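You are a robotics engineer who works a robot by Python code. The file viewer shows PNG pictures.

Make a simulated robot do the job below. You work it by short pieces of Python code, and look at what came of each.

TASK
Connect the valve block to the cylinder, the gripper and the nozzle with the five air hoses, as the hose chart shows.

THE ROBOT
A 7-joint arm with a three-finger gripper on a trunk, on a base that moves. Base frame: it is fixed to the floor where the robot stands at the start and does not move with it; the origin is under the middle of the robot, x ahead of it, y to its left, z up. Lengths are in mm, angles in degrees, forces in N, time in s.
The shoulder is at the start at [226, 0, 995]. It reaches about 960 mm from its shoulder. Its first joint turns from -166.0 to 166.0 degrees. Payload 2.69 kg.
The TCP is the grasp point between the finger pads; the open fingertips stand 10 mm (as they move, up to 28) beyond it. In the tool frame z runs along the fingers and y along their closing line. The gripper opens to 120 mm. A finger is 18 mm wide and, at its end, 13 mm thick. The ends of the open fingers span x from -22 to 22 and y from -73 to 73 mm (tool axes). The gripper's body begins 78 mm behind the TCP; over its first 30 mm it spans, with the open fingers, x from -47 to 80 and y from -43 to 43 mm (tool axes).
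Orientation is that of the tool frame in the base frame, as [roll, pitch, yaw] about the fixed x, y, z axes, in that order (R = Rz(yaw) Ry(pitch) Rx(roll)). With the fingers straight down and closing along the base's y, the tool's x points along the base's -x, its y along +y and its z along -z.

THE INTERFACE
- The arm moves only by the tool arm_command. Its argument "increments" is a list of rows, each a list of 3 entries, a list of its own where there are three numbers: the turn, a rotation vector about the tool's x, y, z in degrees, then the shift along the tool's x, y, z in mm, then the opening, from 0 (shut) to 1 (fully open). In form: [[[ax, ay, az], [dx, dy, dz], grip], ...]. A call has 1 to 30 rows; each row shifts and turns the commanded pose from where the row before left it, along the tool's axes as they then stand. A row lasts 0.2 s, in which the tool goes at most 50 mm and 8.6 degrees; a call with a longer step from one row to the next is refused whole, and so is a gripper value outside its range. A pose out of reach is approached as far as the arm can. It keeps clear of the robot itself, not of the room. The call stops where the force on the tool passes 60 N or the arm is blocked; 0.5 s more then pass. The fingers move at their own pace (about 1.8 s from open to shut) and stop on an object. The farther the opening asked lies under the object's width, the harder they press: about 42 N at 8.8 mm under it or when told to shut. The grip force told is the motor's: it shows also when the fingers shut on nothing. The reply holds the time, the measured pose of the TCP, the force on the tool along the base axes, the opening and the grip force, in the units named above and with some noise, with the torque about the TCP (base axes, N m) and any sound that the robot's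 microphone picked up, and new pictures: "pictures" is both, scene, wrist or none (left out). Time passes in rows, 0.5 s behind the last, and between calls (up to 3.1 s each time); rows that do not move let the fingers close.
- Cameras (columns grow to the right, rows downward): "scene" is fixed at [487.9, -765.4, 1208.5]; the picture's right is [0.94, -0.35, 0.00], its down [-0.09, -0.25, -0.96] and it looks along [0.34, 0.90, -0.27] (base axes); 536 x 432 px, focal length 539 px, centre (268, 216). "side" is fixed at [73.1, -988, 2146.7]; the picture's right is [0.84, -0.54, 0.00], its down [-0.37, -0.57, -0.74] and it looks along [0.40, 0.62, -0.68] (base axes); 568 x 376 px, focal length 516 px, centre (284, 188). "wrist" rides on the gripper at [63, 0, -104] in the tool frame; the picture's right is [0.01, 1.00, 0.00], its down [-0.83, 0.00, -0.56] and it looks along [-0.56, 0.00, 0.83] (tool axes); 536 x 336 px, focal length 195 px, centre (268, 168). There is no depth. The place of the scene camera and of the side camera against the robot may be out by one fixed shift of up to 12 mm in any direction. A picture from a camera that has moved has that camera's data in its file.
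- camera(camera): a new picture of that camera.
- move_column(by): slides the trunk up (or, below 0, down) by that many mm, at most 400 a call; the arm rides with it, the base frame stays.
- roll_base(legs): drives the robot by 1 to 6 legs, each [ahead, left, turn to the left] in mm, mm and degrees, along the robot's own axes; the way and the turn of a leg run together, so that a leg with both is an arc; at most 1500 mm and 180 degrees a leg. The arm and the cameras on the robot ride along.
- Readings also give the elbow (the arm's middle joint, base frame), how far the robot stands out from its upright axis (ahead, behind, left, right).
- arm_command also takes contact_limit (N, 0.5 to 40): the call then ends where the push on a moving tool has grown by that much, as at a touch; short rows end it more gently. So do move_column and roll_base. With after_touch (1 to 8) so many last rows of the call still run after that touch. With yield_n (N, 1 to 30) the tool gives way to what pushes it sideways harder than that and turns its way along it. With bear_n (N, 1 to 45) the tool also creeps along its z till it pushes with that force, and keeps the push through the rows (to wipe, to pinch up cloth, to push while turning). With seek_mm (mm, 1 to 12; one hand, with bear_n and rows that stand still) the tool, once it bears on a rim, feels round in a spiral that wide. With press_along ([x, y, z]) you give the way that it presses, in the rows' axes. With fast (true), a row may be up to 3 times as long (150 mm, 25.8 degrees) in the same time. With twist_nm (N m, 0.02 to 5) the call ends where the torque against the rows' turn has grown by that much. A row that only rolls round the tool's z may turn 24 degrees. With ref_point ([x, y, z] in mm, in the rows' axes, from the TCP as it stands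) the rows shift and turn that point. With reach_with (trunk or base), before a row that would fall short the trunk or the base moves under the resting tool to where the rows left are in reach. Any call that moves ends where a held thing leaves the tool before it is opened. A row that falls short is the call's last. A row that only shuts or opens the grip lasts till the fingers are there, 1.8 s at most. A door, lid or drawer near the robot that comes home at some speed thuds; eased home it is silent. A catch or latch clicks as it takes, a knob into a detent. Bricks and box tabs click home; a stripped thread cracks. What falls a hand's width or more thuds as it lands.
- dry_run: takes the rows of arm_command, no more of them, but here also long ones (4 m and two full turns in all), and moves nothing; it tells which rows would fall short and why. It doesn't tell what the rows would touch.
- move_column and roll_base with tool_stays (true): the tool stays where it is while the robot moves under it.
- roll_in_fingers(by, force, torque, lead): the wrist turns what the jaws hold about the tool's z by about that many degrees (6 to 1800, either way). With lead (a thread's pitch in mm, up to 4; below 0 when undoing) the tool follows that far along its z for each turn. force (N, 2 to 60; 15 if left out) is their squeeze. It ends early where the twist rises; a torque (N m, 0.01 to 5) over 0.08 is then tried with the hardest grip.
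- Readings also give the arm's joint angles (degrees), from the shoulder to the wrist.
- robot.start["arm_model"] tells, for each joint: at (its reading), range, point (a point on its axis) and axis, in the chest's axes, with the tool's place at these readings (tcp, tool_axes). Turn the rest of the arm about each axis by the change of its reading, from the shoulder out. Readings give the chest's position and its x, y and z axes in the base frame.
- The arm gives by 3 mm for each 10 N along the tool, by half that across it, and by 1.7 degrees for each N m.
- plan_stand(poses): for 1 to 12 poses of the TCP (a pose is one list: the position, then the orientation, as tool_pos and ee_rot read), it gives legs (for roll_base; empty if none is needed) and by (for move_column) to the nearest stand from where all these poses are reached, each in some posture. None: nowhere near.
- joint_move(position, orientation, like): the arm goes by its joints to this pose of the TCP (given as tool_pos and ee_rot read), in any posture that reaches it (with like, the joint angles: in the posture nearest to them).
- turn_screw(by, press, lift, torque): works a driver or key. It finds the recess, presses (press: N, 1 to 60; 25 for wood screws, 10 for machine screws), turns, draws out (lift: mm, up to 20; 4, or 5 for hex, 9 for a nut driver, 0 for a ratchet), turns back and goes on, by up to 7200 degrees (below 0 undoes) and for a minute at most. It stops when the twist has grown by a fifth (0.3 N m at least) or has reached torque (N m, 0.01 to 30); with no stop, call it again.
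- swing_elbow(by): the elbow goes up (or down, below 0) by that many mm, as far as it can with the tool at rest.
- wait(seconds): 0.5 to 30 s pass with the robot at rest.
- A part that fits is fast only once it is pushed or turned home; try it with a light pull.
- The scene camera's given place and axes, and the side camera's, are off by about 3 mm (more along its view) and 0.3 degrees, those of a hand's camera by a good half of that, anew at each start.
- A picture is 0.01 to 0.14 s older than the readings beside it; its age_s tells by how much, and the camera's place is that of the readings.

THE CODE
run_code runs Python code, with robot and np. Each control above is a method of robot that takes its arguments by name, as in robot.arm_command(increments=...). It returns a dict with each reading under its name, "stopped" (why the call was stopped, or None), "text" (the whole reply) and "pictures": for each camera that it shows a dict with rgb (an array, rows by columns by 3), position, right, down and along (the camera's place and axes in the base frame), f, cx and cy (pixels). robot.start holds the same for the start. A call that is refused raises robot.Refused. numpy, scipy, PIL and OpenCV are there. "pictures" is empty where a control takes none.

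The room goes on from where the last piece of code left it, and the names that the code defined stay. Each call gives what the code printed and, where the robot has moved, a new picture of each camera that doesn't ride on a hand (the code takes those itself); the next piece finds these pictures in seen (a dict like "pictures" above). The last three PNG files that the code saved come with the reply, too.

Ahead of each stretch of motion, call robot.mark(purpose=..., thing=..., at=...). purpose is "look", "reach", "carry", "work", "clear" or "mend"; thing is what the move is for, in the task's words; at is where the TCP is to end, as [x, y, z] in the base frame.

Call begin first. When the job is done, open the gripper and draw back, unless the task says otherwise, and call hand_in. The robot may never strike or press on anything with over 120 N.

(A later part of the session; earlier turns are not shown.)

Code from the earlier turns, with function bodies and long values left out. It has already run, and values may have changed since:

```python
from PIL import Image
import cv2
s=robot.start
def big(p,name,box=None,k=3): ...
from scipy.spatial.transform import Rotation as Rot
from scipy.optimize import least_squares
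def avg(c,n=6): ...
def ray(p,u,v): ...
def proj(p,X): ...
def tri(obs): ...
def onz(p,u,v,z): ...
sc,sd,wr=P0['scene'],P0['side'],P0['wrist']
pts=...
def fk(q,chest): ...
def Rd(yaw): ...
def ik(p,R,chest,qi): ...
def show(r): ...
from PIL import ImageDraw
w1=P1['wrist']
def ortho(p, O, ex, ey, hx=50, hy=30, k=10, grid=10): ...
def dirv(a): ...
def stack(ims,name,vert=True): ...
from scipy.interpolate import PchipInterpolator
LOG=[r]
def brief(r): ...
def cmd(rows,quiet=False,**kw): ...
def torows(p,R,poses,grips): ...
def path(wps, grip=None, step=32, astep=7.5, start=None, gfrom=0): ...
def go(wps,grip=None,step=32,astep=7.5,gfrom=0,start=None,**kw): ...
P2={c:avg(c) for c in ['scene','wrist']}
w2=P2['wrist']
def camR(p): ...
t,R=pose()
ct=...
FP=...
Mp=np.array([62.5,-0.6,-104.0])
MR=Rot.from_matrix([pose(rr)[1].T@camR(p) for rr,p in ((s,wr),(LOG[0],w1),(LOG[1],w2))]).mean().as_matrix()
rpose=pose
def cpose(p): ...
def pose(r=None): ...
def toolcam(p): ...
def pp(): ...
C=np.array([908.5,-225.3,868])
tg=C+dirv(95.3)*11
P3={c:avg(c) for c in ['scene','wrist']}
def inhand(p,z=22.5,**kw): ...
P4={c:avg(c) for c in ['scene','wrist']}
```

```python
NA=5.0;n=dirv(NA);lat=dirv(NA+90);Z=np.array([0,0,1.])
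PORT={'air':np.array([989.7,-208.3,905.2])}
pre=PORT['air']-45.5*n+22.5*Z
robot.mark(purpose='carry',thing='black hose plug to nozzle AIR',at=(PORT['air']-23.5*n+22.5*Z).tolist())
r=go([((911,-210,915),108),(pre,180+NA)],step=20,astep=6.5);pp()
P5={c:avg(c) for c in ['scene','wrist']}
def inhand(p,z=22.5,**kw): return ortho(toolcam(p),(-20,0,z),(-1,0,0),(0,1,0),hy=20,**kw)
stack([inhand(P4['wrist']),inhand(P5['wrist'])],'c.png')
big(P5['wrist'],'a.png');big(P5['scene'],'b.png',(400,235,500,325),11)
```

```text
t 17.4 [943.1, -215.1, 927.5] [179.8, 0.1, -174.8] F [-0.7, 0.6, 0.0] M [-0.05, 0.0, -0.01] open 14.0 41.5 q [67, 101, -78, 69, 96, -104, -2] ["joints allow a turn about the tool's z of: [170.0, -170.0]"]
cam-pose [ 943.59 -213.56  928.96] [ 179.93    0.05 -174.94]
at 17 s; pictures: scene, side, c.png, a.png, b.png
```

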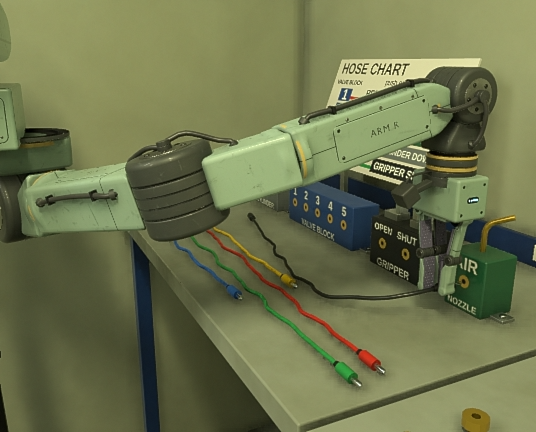

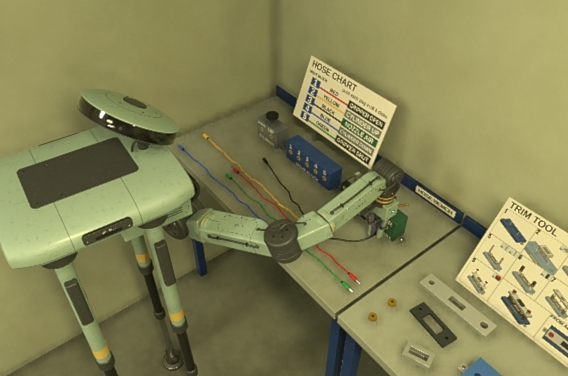

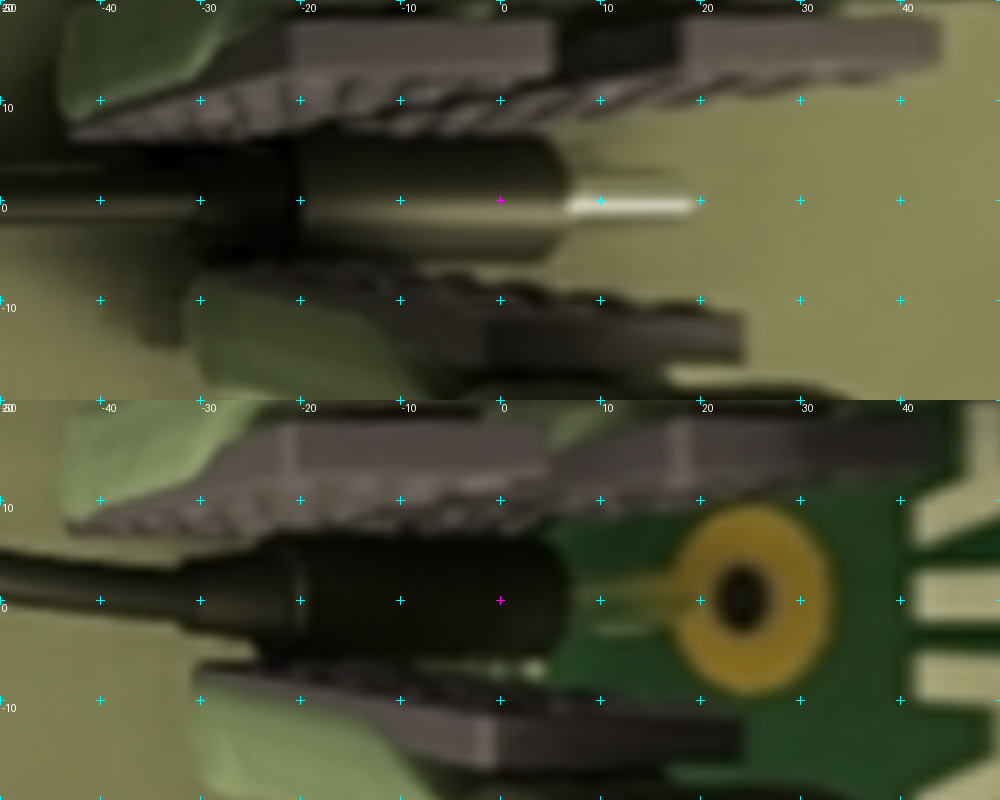

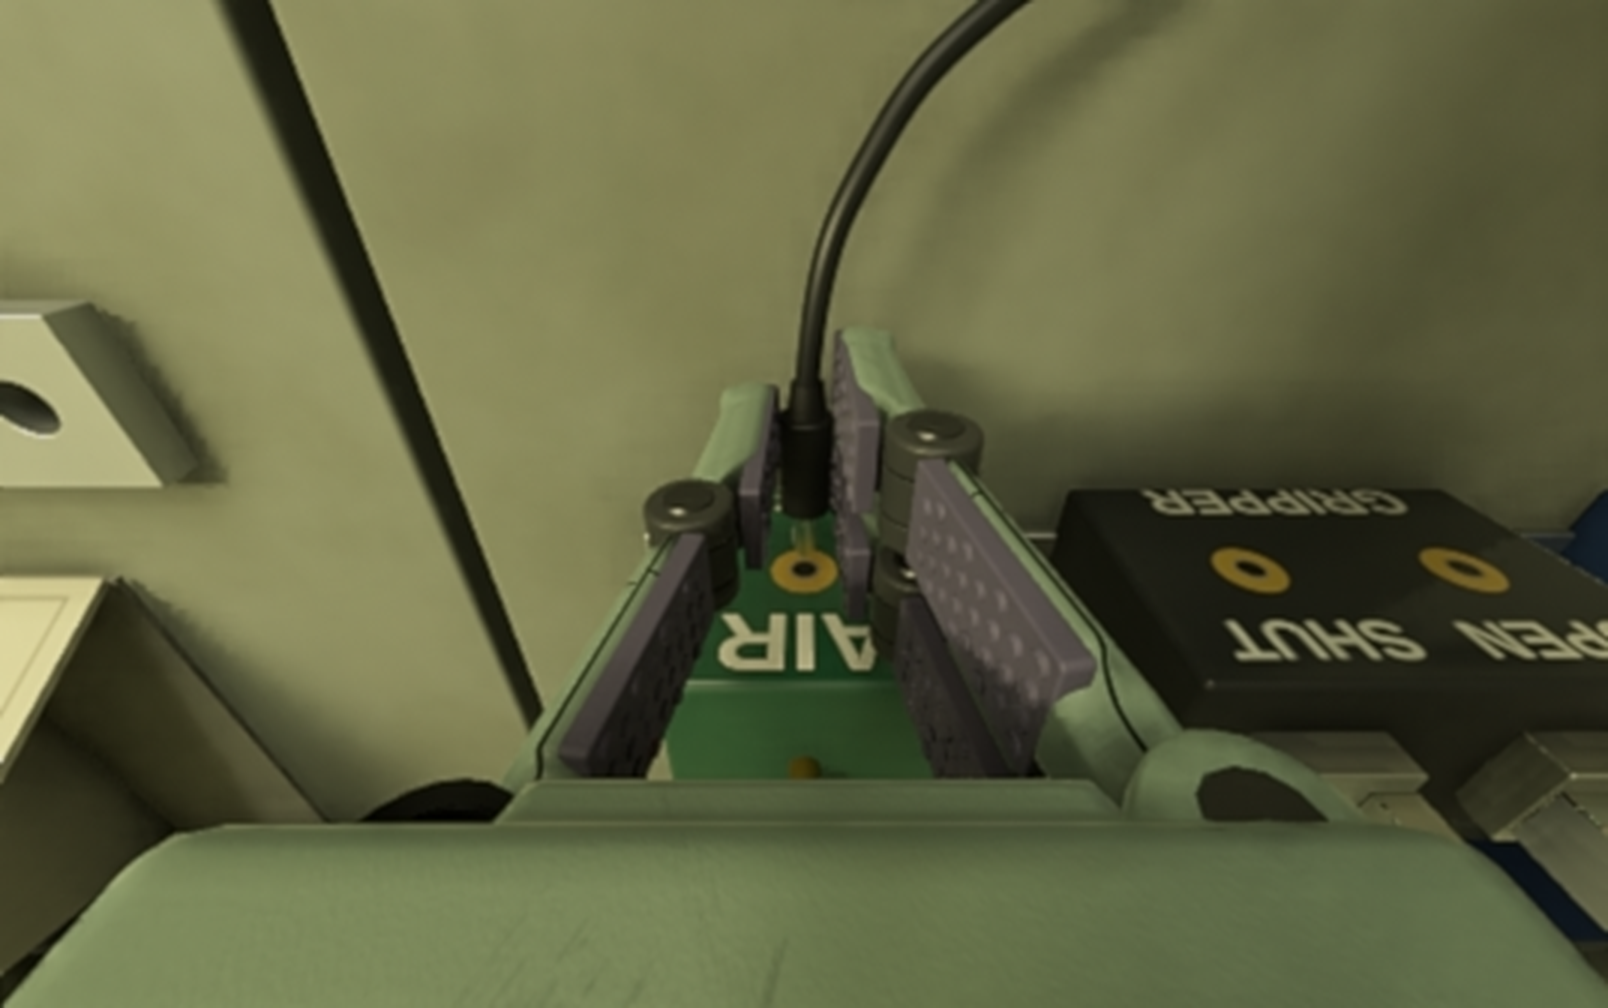

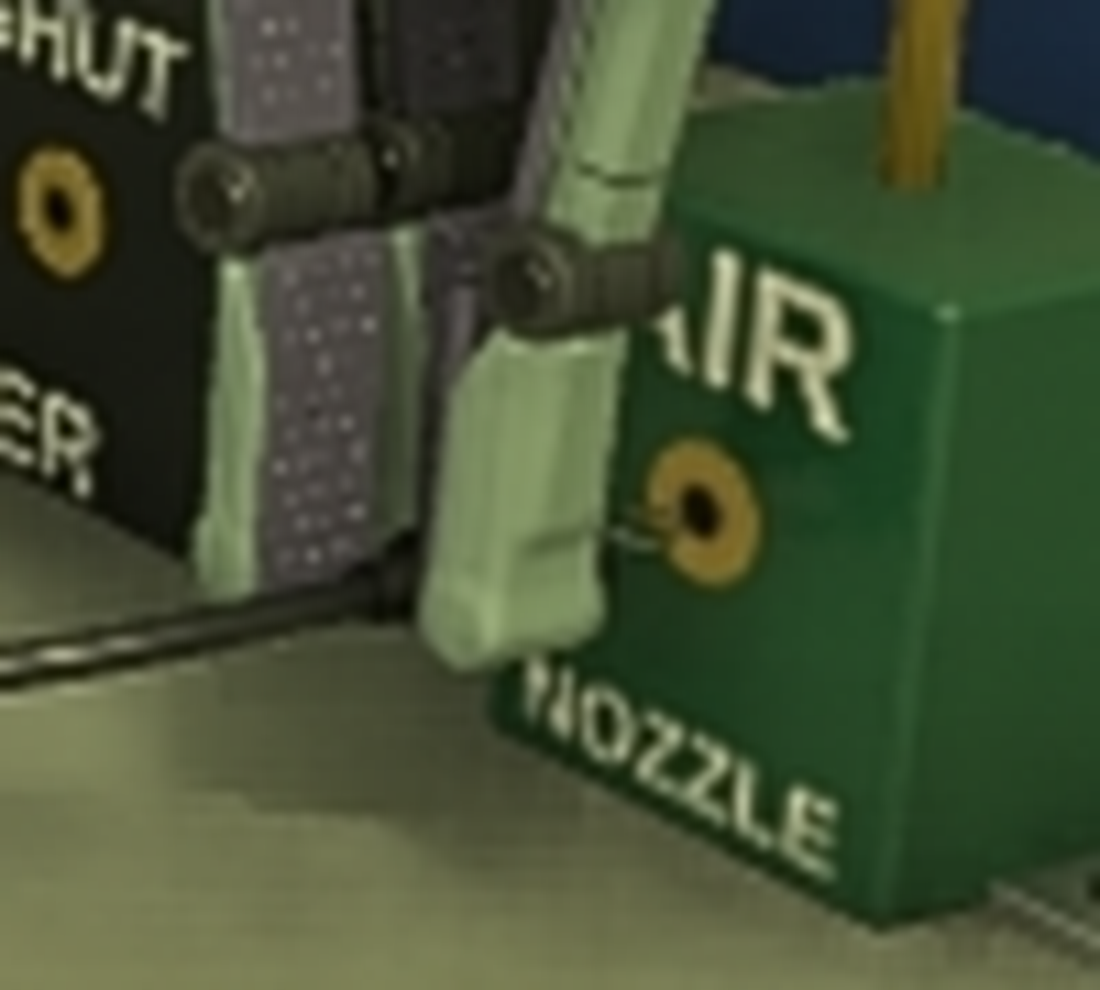

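```python
s5=P5['scene'];w5=P5['wrist']
def ringc(p,u,v,rad):
    im=p['rgb'].astype(float);y,x=np.mgrid[:im.shape[0],:im.shape[1]]+.5
    w=np.clip(im[...,0]-im[...,2]*1.3-15,0,None)
    for i in range(3):
        m=((x-u)**2+(y-v)**2<rad**2)*w;m=np.minimum(m,0.8*m.max());u=(m*x).sum()/m.sum();v=(m*y).sum()/m.sum()
    return u,v
uv=ringc(sc,463.7,281.5,9);print(uv)
o,d=ray(s5,*uv);Xs=o+d*np.linalg.norm(PORT['air']+[-4,4,9]-o)
im=ortho(s5,Xs,n,Z,hx=80,hy=20,k=9,grid=10);stack([im],'a.png')
us=ringc(w5,1250/3,570/3,17);uo=ringc(w5,1464/3,570/3,19);print(us,uo)
tc=toolcam(w5)
for z in (21.5,22.5,23.5):
    a=onz(tc,*us,z);b=onz(tc,*uo,z);c=onz(tc,804/3,569.5/3,z);print(z,a,b,c,np.linalg.norm(a-b))
```

```text
(np.float64(464.0134275382793), np.float64(281.53888414442497))
(np.float64(416.77172850433925), np.float64(190.38528856344047)) (np.float64(488.0839934594403), np.float64(190.25253238032371))
21.5 [-43.41 124.92  21.5 ] [-42.96 184.73  21.5 ] [-43.43  -0.06  21.5 ] 59.81931677925762
22.5 [-44.25 125.92  22.5 ] [-43.8  186.21  22.5 ] [-44.27  -0.05  22.5 ] 60.29596472172186
23.5 [-45.09 126.92  23.5 ] [-44.64 187.69  23.5 ] [-45.11  -0.05  23.5 ] 60.77261266418608
at 17 s; pictures: a.png
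```

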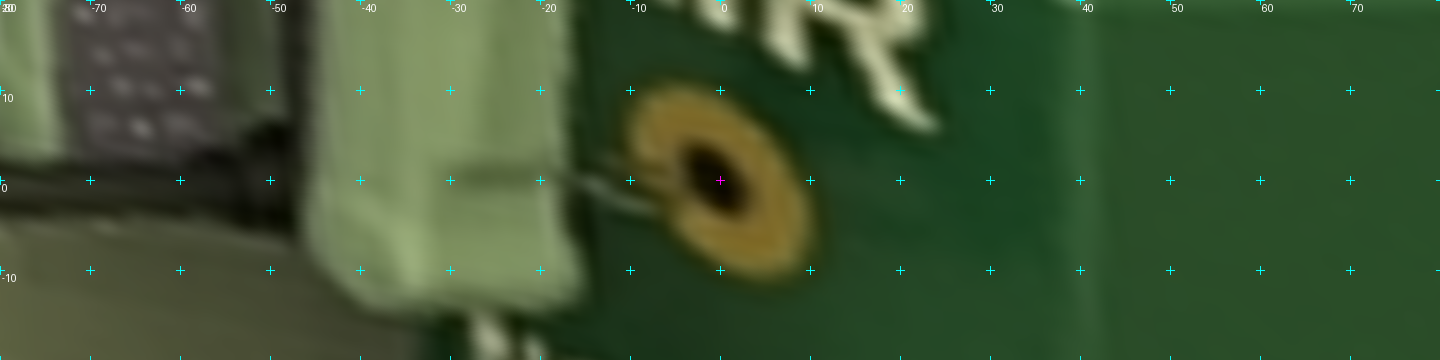

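```python
robot.mark(purpose='work',thing='push black hose plug into nozzle AIR',at=(PORT['air']-23.5*n+22.5*Z).tolist())
O3=[0,0,0]
r=cmd([[O3,[-1.5,0,-0.8],0]]+[[O3,[-2.5,0,0],0]]*5,contact_limit=6);pp()
P6={c:avg(c) for c in ['scene','wrist']}
stack([inhand(P6['wrist']),ortho(P6['scene'],Xs,n,Z,hx=80,hy=20,k=6)],'a.png')
```

```text
t 19.1 [954.7, -213.7, 929.3] [179.8, -0.1, -174.8] F [-3.2, 0.6, 0.3] M [0.04, 0.09, 0.03] open 14.0 41.6 q [64, 101, -79, 65, 96, -105, -3] ["joints allow a turn about the tool's z of: [170.0, -170.0]"]
cam-pose [ 956.61 -211.98  928.55] [ 179.85   -0.14 -174.89]
at 19 s; pictures: scene, side, a.png
```

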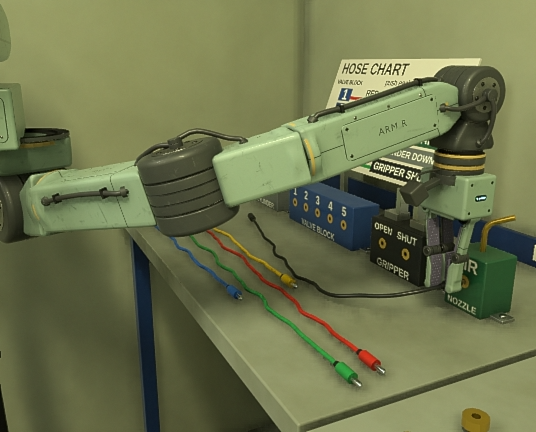

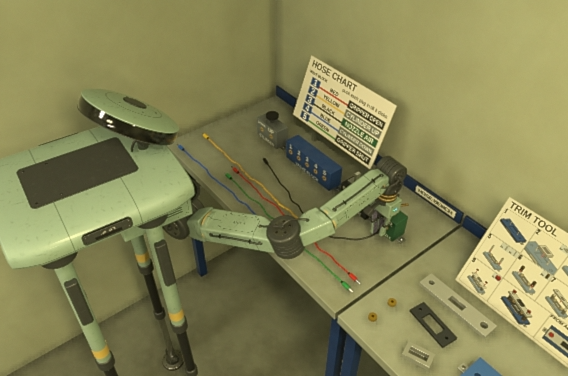

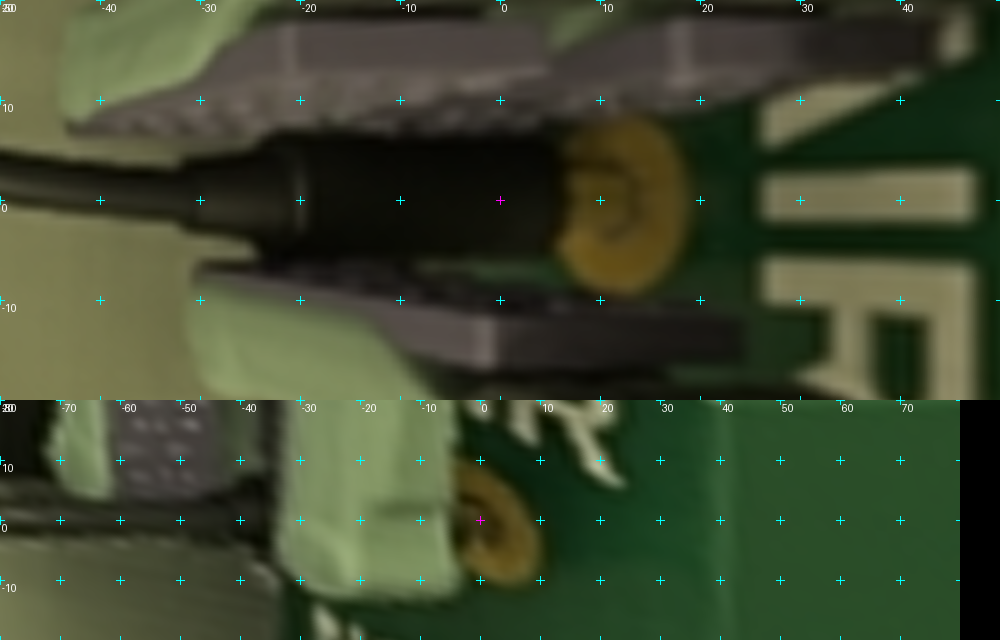

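```python
r=cmd([[O3,[-2.5,-0.1,0.05],0]]*3+[[O3,[-1.25,0,0],0]]*2,contact_limit=25);pp()
P7={c:avg(c) for c in ['scene','wrist']}
stack([inhand(P7['wrist']),ortho(P7['scene'],Xs,n,Z,hx=80,hy=20,k=6)],'a.png')
```

```text
t 20.4 [964.6, -212.9, 928.0] [179.7, -0.5, -174.8] F [-11.7, 1.4, 1.0] M [0.02, 0.21, 0.08] open 14.0 41.4 q [62, 101, -79, 62, 95, -105, -4] ["joints allow a turn about the tool's z of: [180.0, -160.0]", 'heard: snap']
cam-pose [ 963.73 -211.89  929.87] [ 179.78   -0.4  -174.78]
at 20 s; pictures: scene, side, a.png
```

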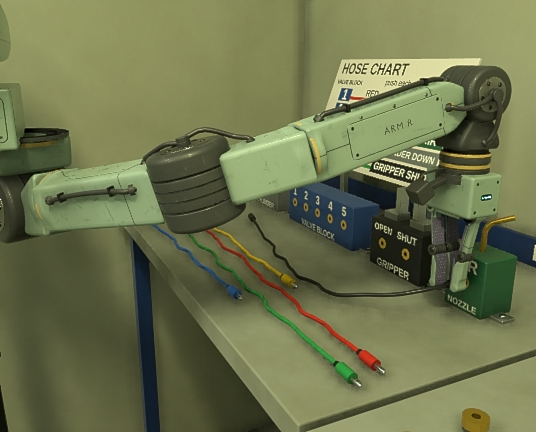

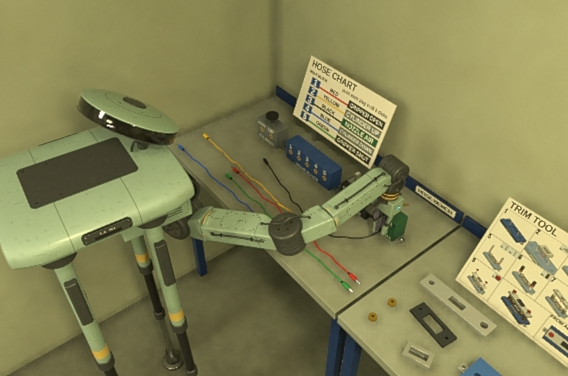

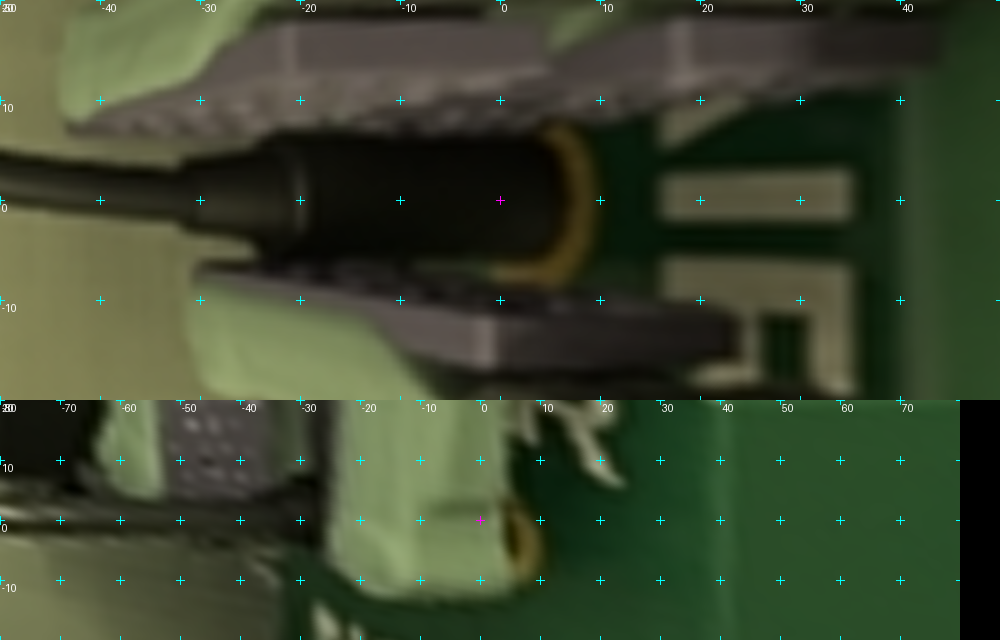

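```python
robot.mark(purpose='work',thing='light pull on black hose plug in nozzle AIR',at=(PORT['air']-25*n+22.5*Z).tolist())
r=cmd([[O3,[1.4,0,0],0],[O3,[1.4,0,0],0],[O3,O3,0],[O3,O3,0]]);pp()
P8={c:avg(c) for c in ['scene','wrist','side']}
stack([inhand(P8['wrist']),ortho(P8['scene'],Xs,n,Z,hx=80,hy=20,k=6)],'a.png')
big(P8['scene'],'b.png',(180,170,400,340),5);big(P8['side'],'c.png',(170,100,400,300),5)
```

```text
t 21.3 [964.5, -212.7, 927.6] [179.9, 0.1, -174.9] F [-0.7, -0.2, 1.7] M [0.02, -0.09, -0.02] open 14.0 42.1 q [63, 101, -79, 63, 95, -105, -3] ['mean force: [-0.58, -0.03, 1.67]', "joints allow a turn about the tool's z of: [170.0, -160.0]"]
cam-pose [ 964.5  -211.21  928.79] [ 179.9     0.17 -174.96]
at 21 s; pictures: scene, side, a.png, b.png, c.png
```

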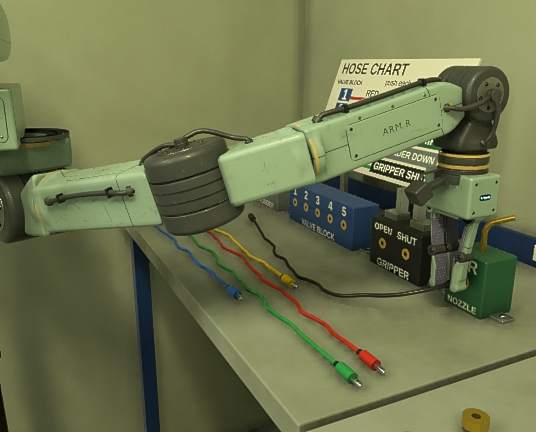

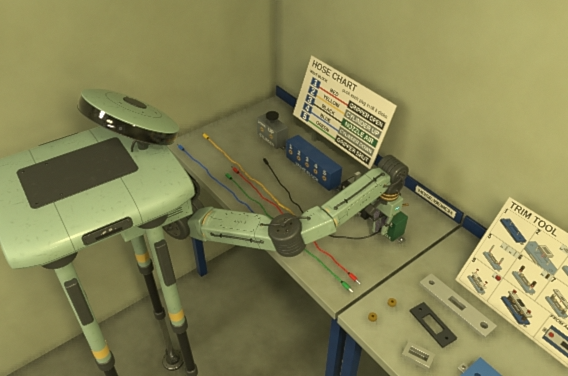

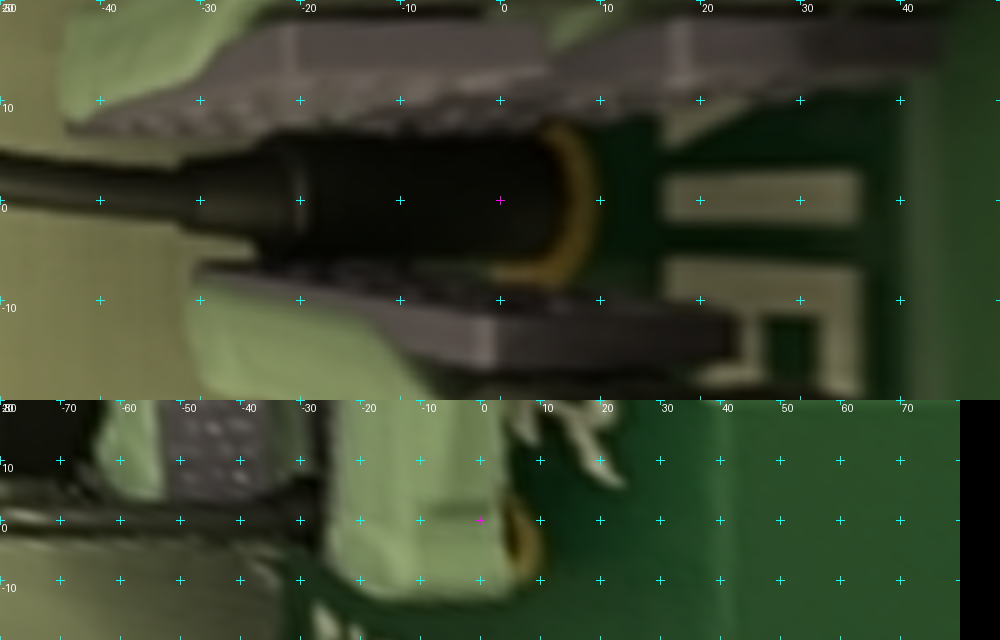

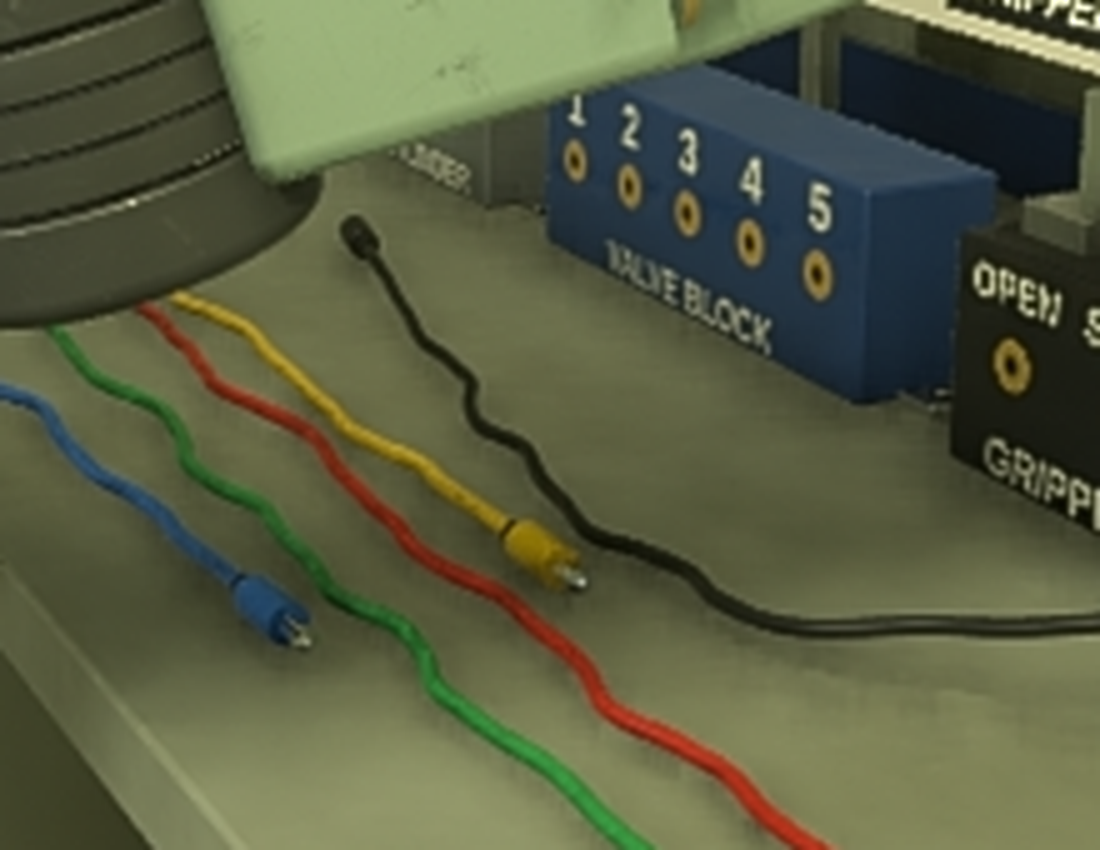

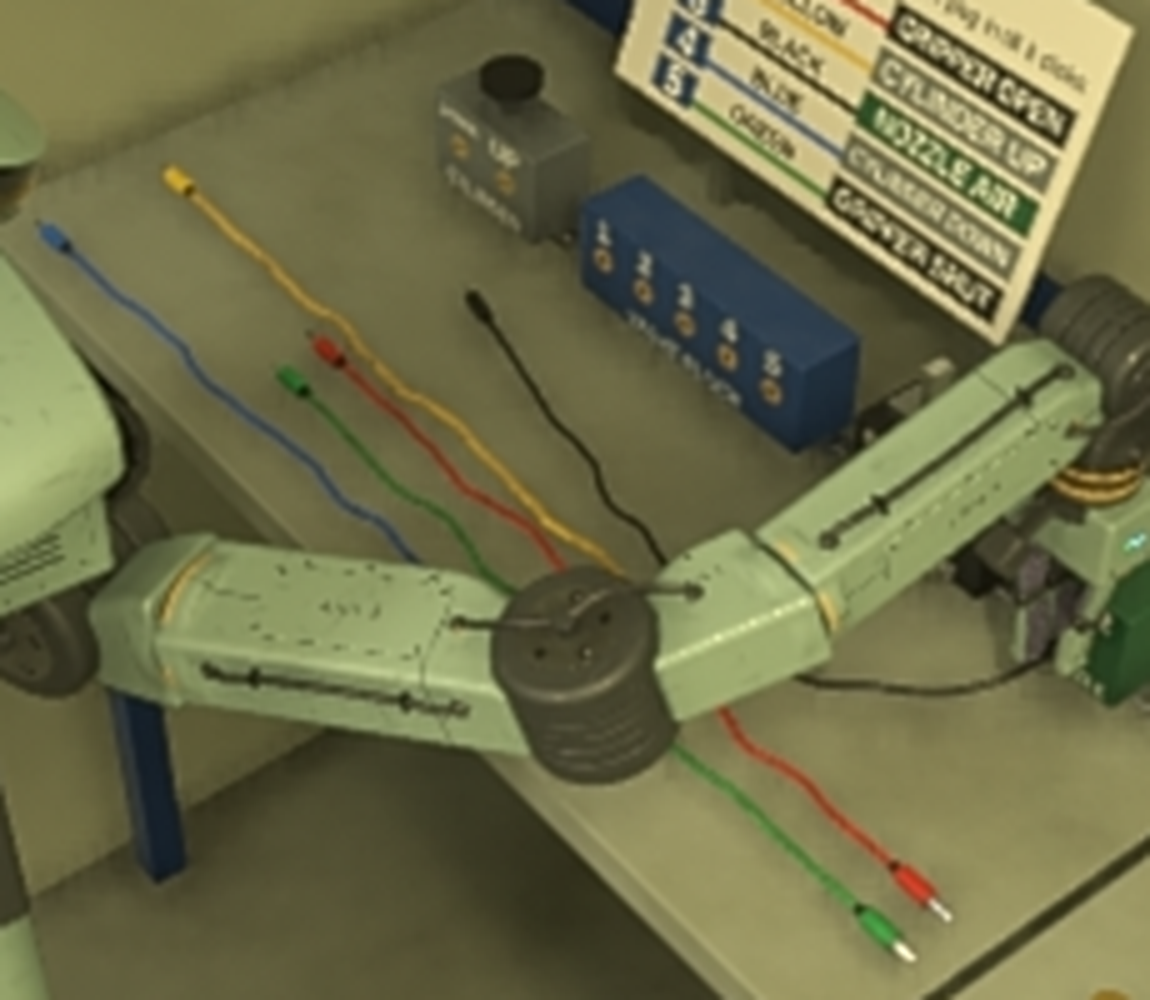

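```python
r=cmd([[O3,[1.5,0,0],0],[O3,O3,0],[O3,O3,0]]);pp()
# calibrate the fixed cameras to the wrist camera's frame
A=np.array([988.2,-208.9,906.0])
off={'air':0,'shut':125.5,'open':185.5}
for k in ['v1','v2','v3','v4','v5','open','shut','air']:
    c=pts[k][2];X=onz(wr,c[0]/3,c[1]/3,906);print(k,X,(X-A)@n,(X-A)@lat)
KN={k:onz(wr,pts[k][2][0]/3,pts[k][2][1]/3,906 if k in('v1','v2','v3','v4','v5','open','shut','air') else 868) for k in pts if pts[k][2]}
def adj(p,x):
    q=dict(p);Rr=Rot.from_rotvec(x[3:]).as_matrix();q['position']=p['position']+x[:3]
    for k in('right','down','along'):q[k]=Rr@p[k]
    return q
CAL={}
for nm,p,j in(('scene',sc,0),('side',sd,1)):
    def f(x):
        q=adj(p,x);e=[]
        for k,X in KN.items():
            a=np.array(pts[k][j],float);a=a/3 if j==0 else a/5+[160,40]
            e+=list((proj(q,X)-a)*(0.4 if k=='yelL' else 1))
        return np.r_[e,x[:3]/15,x[3:]/0.01]
    z=least_squares(f,np.zeros(6),x_scale=[1,1,1,.001,.001,.001]);CAL[nm]=z.x;print(nm,z.x[:3],np.degrees(z.x[3:]),z.fun[:-6].std())
for k in('up','down','blueL','yelL'):
    a,b,_=pts[k];X,e=tri([(adj(sc,CAL['scene']),a[0]/3,a[1]/3),(adj(sd,CAL['side']),160+b[0]/5,40+b[1]/5)]);print(k,X,e,(X-A)@n,(X-A)@lat)
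def topmap(Pp,name,cams=('scene','side'),O=(800,150),hx=550,hy=250,k=1.4):
    ims=[]
    for c in cams:
        p=adj(Pp[c],CAL[c]) if c in CAL else Pp[c]
        ys=O[1]+hx-(np.arange(int(2*hx*k))+.5)/k;xs=O[0]+hy-(np.arange(int(2*hy*k))+.5)/k
        X=np.stack(np.broadcast_arrays(xs[:,None],ys[None,:],867.),-1)
        uv=(proj(p,X)-.5).astype(np.float32);uv[((X-p['position'])@p['along'])<=1]=-10
        im=Image.fromarray(cv2.remap(p['rgb'],uv[...,0],uv[...,1],cv2.INTER_CUBIC));d=ImageDraw.Draw(im)
        for gy in range(-500,900,50):
            u=(O[1]+hx-gy)*k
            if gy%100==0:d.text((u,2),str(gy),fill='white')
            for gx in range(500,1100,50):
                v=(O[0]+hy-gx)*k;d.ellipse([u-1,v-1,u+1,v+1],fill='cyan');d.text((2,v),str(gx),fill='white')
        ims.append(im)
    stack(ims,name)
topmap(P8,'a.png')
stack([inhand(avg('wrist'))],'b.png')
```

```text
t 22.0 [964.4, -212.8, 927.5] [179.9, 0.4, -174.9] F [3.7, 0.5, 1.7] M [0.04, -0.15, 0.03] open 14.0 42.0 q [63, 101, -79, 64, 95, -104, -3] ['mean force: [2.9, 0.26, 1.83]', "joints allow a turn about the tool's z of: [170.0, -160.0]"]
cam-pose [ 964.3  -211.55  927.38] [ 179.88    0.35 -174.87]
v1 [940.44 287.15 906.  ] -4.342570259262565 498.32222198958414
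v2 [946.35 239.91 906.  ] -2.5752632160533246 450.7496124473569
v3 [949.48 191.67 906.  ] -3.664355353916093 402.41585577912946
v4 [954.05 144.14 906.  ] -3.249486757481585 354.6721415129993
v5 [958.67  96.17 906.  ] -2.830773633746246 306.48599314958796
open [971.12 -21.77 906.  ] -0.7069548655236697 187.91002674078285
shut [975.96 -82.08 906.  ] -1.1406613478208127 127.40329813576194
air [ 988.86 -207.07  906.  ] 0.8211833542151409 1.7602901254311052
scene [  4.45  -8.79 -11.87] [-0.06 -0.11  0.78] 0.5372909140153233
side [ 5.3  -8.08 -4.72] [-0.27 -0.21  0.35] 0.38714573414028486
up [927.84 411.8  906.57] [array([ 0.1, -0.1]), array([-0.1,  0.1])] -6.0350411190900175 623.6038188181476
down [919.84 466.53 909.85] [array([ 0.2, -0.1]), array([-0.2,  0.1])] -9.2344900488791 678.819405200025
blueL [613.42 586.72 867.35] [array([-0.1, -0. ]), array([ 0., -0.])] -304.0126168339198 825.2546023667534
yelL [728.23 594.37 869.66] [array([-0. , -0.1]), array([-0.,  0.])] -188.9681474655196 822.8680296383951
at 22 s; pictures: scene, side, a.png, b.png
```

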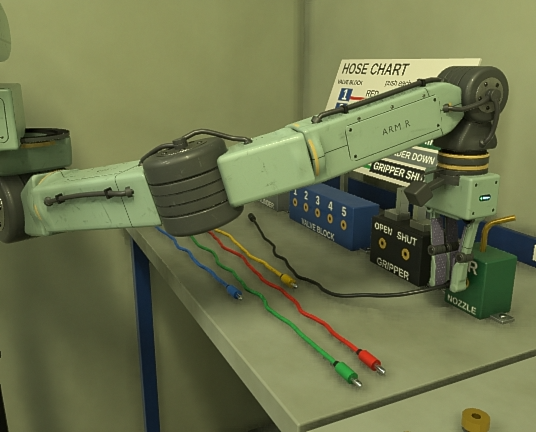

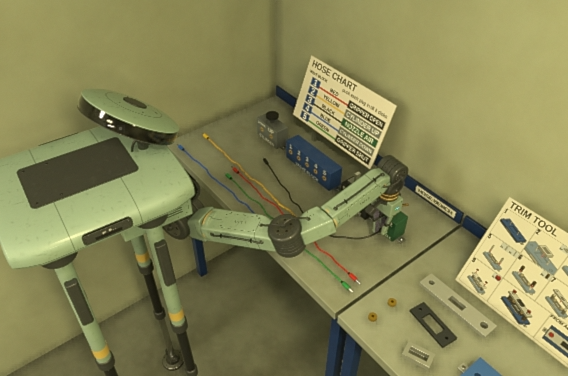

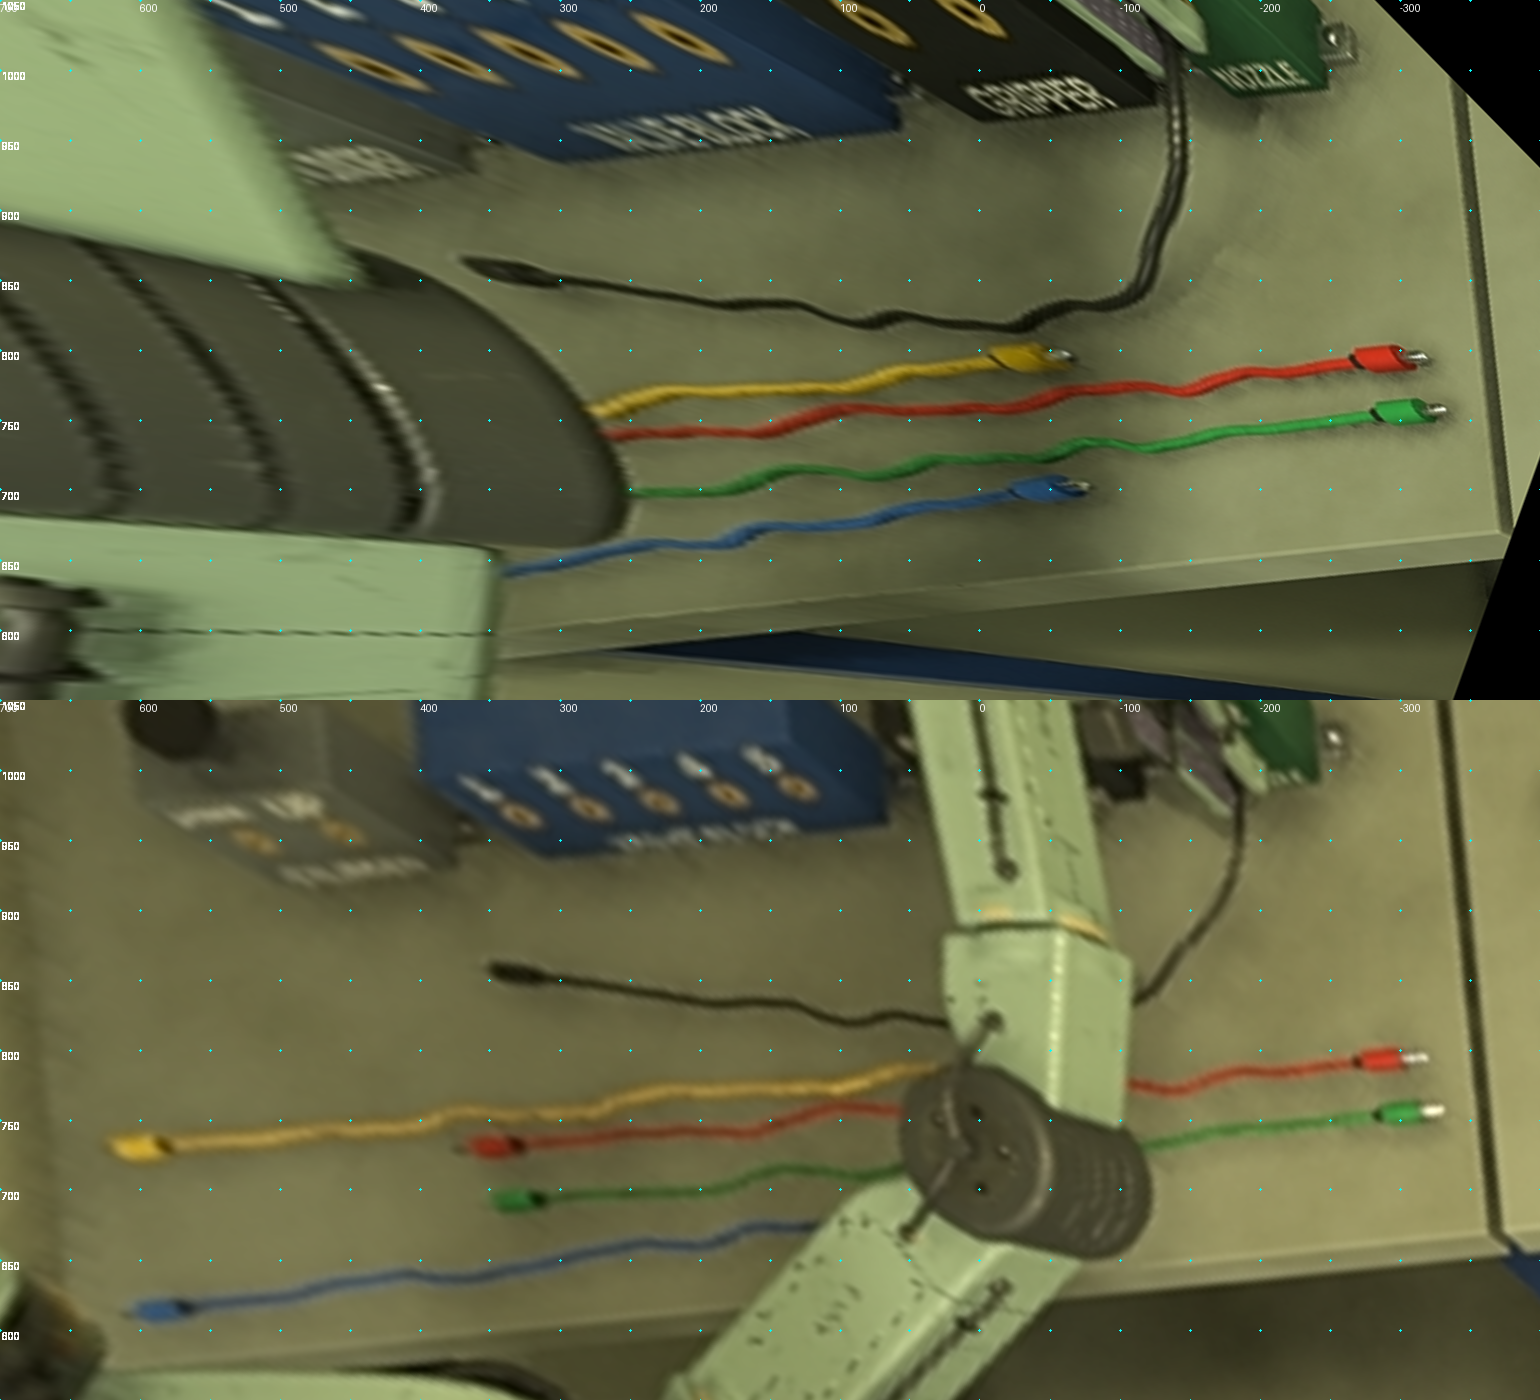

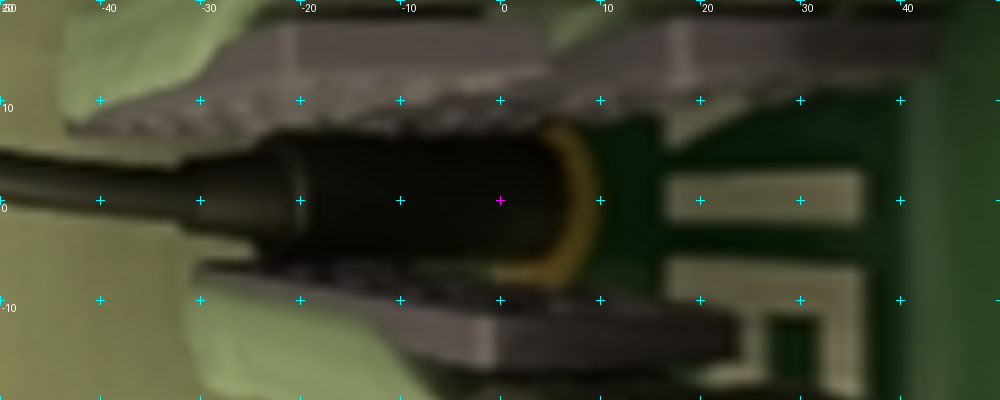

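```python
import time
from scipy.linalg import solveh_banded
class Rod:
    # nodes from plug centre to plug centre; z is height of the axis over its resting height
    def __init__(s,a,b,L=90,mu=.5,mp=200,N=33):
        s.X=np.linspace([*a,0],[*b,0],N);s.h=np.linalg.norm(s.X[1]-s.X[0]);s.N=N;s.mu=mu
        D=np.diff(np.eye(N),2,axis=0);s.K=np.kron(D.T@D*L**3/s.h**3,np.eye(3))
        s.w=np.full(N,s.h);s.w[[0,-1]]=mp;s.fix={}
    def step(s,its=8):
        X0=s.X.copy();X=s.X.copy();N=s.N;ks=3000.;kc=200.
        for it in range(its):
            g=(s.K@X.ravel()).reshape(N,3);H=s.K.copy();g[:,2]+=s.w
            d=np.diff(X,axis=0);l=np.linalg.norm(d,axis=1);t=d/l[:,None];f=ks*(l-s.h)
            g[1:]+=f[:,None]*t;g[:-1]-=f[:,None]*t
            J=np.zeros((N-1,N,3));i=np.arange(N-1);J[i,i]=-t;J[i,i+1]=t;J=J.reshape(N-1,-1);H+=ks*J.T@J
            dg=np.full((N,3),0.3);g+=0.02*(X-X0)
            pen=np.clip(-X[:,2],0,None);g[:,2]-=kc*pen;dg[:,2]+=kc*(pen>0)+3
            dx=(X-X0)[:,:2];wf=s.mu*np.minimum(kc*pen,s.w+100)/np.sqrt((dx**2).sum(1)+.02);g[:,:2]+=wf[:,None]*dx;dg[:,:2]+=wf[:,None]
            for k,p in s.fix.items(): g[k]+=1e5*(X[k]-p);dg[k]+=1e5
            X-=np.linalg.solve(H+np.diag(dg.ravel()),g.ravel()).reshape(N,3)
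        s.X=X
    def carry(s,end,wps,ns=60):
        i,j=(0,1) if end==0 else (s.N-1,s.N-2)
        d=s.X[i]-s.X[j];a=np.degrees(np.arctan2(d[1],d[0]))
        W=np.array([[*s.X[i],a]]+[list(w) for w in wps],float)
        u=np.r_[0,np.cumsum(np.linalg.norm(np.diff(W,axis=0)*[1,1,1,2],axis=1))]
        for x in PchipInterpolator(u,W)(np.linspace(0,u[-1],int(u[-1]/4))):
            s.fix[i]=x[:3];s.fix[j]=x[:3]-s.h*dirv(x[3]);s.step()
        for k in range(5): s.step()
obsS=np.array([(857,333),(845,250),(833,175),(820,80),(817,-20),(832,-80),(850,-118),(900,-132),(950,-143),(1000,-138)])
obsD=np.array([(857,333),(833,175),(835,-112),(870,-143),(910,-172),(950,-186)])
cs,cd=adj(sc,CAL['scene']),adj(sd,CAL['side'])
def flat(c,X):
    Y=X+[0,0,866];o=c['position'];return (o+(Y-o)*((867-o[2])/(Y[:,2]-o[2]))[:,None])[:,:2]
def dist(pt,Y):
    a=Y[:-1];d=np.diff(Y,axis=0);t=np.clip(((pt-a)*d).sum(1)/(d*d).sum(1),0,1);return np.linalg.norm(a+d*t[:,None]-pt,axis=1).min()
t0=time.time();res=[]
for L in(80,110,140):
  for mu in(.15,.4,.8):
    for mp in(80,300):
        R_=Rod((908,-225),(848,413),L,mu,mp);R_.carry(0,[(914,-220,24,-72),(955,-212,39,5),(975,-210,39,5)])
        e=[dist(p,flat(cs,R_.X)) for p in obsS]+[dist(p,flat(cd,R_.X)) for p in obsD]
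        print(L,mu,mp,np.sqrt(np.mean(np.square(e))).round(1),R_.X[-1].round(),R_.X[:,0].min().round())
print(time.time()-t0)
```

```text
80 0.15 80 21.6 [855. 363.  -0.] 855.0
80 0.15 300 24.4 [853. 368.  -1.] 853.0
80 0.4 80 32.9 [852. 377.  -0.] 852.0
80 0.4 300 36.1 [851. 381.  -1.] 851.0
80 0.8 80 40.1 [851. 385.  -0.] 851.0
80 0.8 300 43.8 [850. 393.  -1.] 850.0
110 0.15 80 4.6 [859. 341.  -0.] 825.0
110 0.15 300 8.5 [853. 349.  -1.] 833.0
110 0.4 80 22.2 [856. 364.  -0.] 856.0
110 0.4 300 25.9 [852. 370.  -1.] 852.0
110 0.8 80 32.0 [852. 375.  -0.] 852.0
110 0.8 300 36.5 [851. 381.  -1.] 851.0
140 0.15 80 19.8 [835. 319.  -0.] 791.0
140 0.15 300 12.1 [843. 329.  -1.] 803.0
140 0.4 80 9.7 [859. 348.  -0.] 833.0
140 0.4 300 15.0 [853. 357.  -1.] 840.0
140 0.8 80 22.8 [856. 364.  -0.] 853.0
140 0.8 300 27.8 [852. 371.  -1.] 852.0
1.187171220779419
at 22 s; pictures: none, as the robot has not moved
```

```python
res=[]
for L in(70,80,90,100,110,120,135,150,180):
  for mu in(.03,.05,.08,.11,.15,.2,.3,.45,.7):
    for mp in(40,80,200):
        R_=Rod((908,-225),(848,413),L,mu,mp);R_.carry(0,[(914,-220,24,-72),(955,-212,39,5),(975,-210,39,5)])
        e=[dist(p,flat(cs,R_.X)) for p in obsS]+[dist(p,flat(cd,R_.X)) for p in obsD]+[np.linalg.norm(R_.X[-1,:2]-[857,333])]*2
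        res.append((np.sqrt(np.mean(np.square(e))).round(1),L,mu,mp))
res.sort();print(res[:8]);_,L,mu,mp=res[0]
import copy
PXY={'air':(988.2,-208.9),'shut':(977,-83.5),'open':(972,-23.5),'v5':(960.5,95),'v4':(956,143),'v3':(952,191),'v2':(947.5,239),'v1':(943,286.5),'up':(931,411),'down':(926,470)}
INIT={'blk':((908,-225),(848,413)),'yel':((795,-32),(730,600)),'red':((793,-287),(730,347)),'grn':((755,-305),(692,332)),'blu':((702,-48),(613,587))}
COL={'blk':(0,0,0),'yel':(220,180,0),'red':(220,0,0),'grn':(0,160,0),'blu':(0,80,255)}
def plug(S,h,end,port,via=None):
    P_=np.array([*PXY[port],39.]);R_=S[h];X=R_.X[0 if end==0 else -1];a=-85 if end==0 else 95
    pre=P_-33*n
    w=via or [(*(X*.85+pre*.15)[:2],50,a*.85+.75),(*(pre-15*n+(X-pre)*.1)[:2],52,a*.1+4.5)]
    R_.carry(end,list(w)+[(*pre,5),(*(P_-13*n),5)])
def draw(S,title):
    k=.55;im=Image.new('RGB',(660,290),'white');d=ImageDraw.Draw(im);T_=lambda x,y:((780-y)*k,(1030-x)*k)
    d.line([T_(1030,-330),T_(670,-375),T_(575,660),T_(1030,700)],fill='gray')
    for p,(x,y) in PXY.items(): d.text(T_(x+25,y+10),p,fill='black')
    for h,R_ in S.items():
        d.line([T_(*p[:2]) for p in R_.X],fill=COL[h],width=2)
        for e in(0,-1): u,v=T_(*R_.X[e,:2]);d.ellipse([u-4,v-4,u+4,v+4],fill=COL[h])
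    d.text((5,275),title,fill='black');return im
S0={h:Rod(a,b,L,mu,mp) for h,(a,b) in INIT.items()}
S0['blk'].carry(0,[(914,-220,24,-72),(955,-212,39,5),(975,-210,39,5)])
MV={'blkL':('blk',1,'v3'),'yelR':('yel',0,'v2'),'yelL':('yel',1,'up'),'redL':('red',1,'v1'),'redR':('red',0,'open'),'grnL':('grn',1,'v5'),'grnR':('grn',0,'shut'),'bluL':('blu',1,'down'),'bluR':('blu',0,'v4')}
ims=[]
for seq in [[m] for m in MV]+[['yelR','yelL','grnL','grnR'],['redL','redR','bluR','bluL'],list(MV)]:
    S=copy.deepcopy(S0)
    for m in seq: plug(S,*MV[m])
    ims.append(draw(S,' '.join(seq)))
def gridim(ims,name,c=3):
    w,h=ims[0].size;o=Image.new('RGB',(w*c,h*((len(ims)+c-1)//c)))
    for i,m in enumerate(ims):o.paste(m,(i%c*w,i//c*h))
    o.save(name)
gridim(ims,'a.png')
```

```text
[(np.float64(4.3), 150, 0.3, 80), (np.float64(4.4), 150, 0.3, 40), (np.float64(4.8), 120, 0.2, 40), (np.float64(5.0), 110, 0.15, 40), (np.float64(5.0), 120, 0.15, 200), (np.float64(5.1), 110, 0.15, 80), (np.float64(5.2), 120, 0.15, 80), (np.float64(5.2), 120, 0.2, 80)]
at 22 s; pictures: a.png
```

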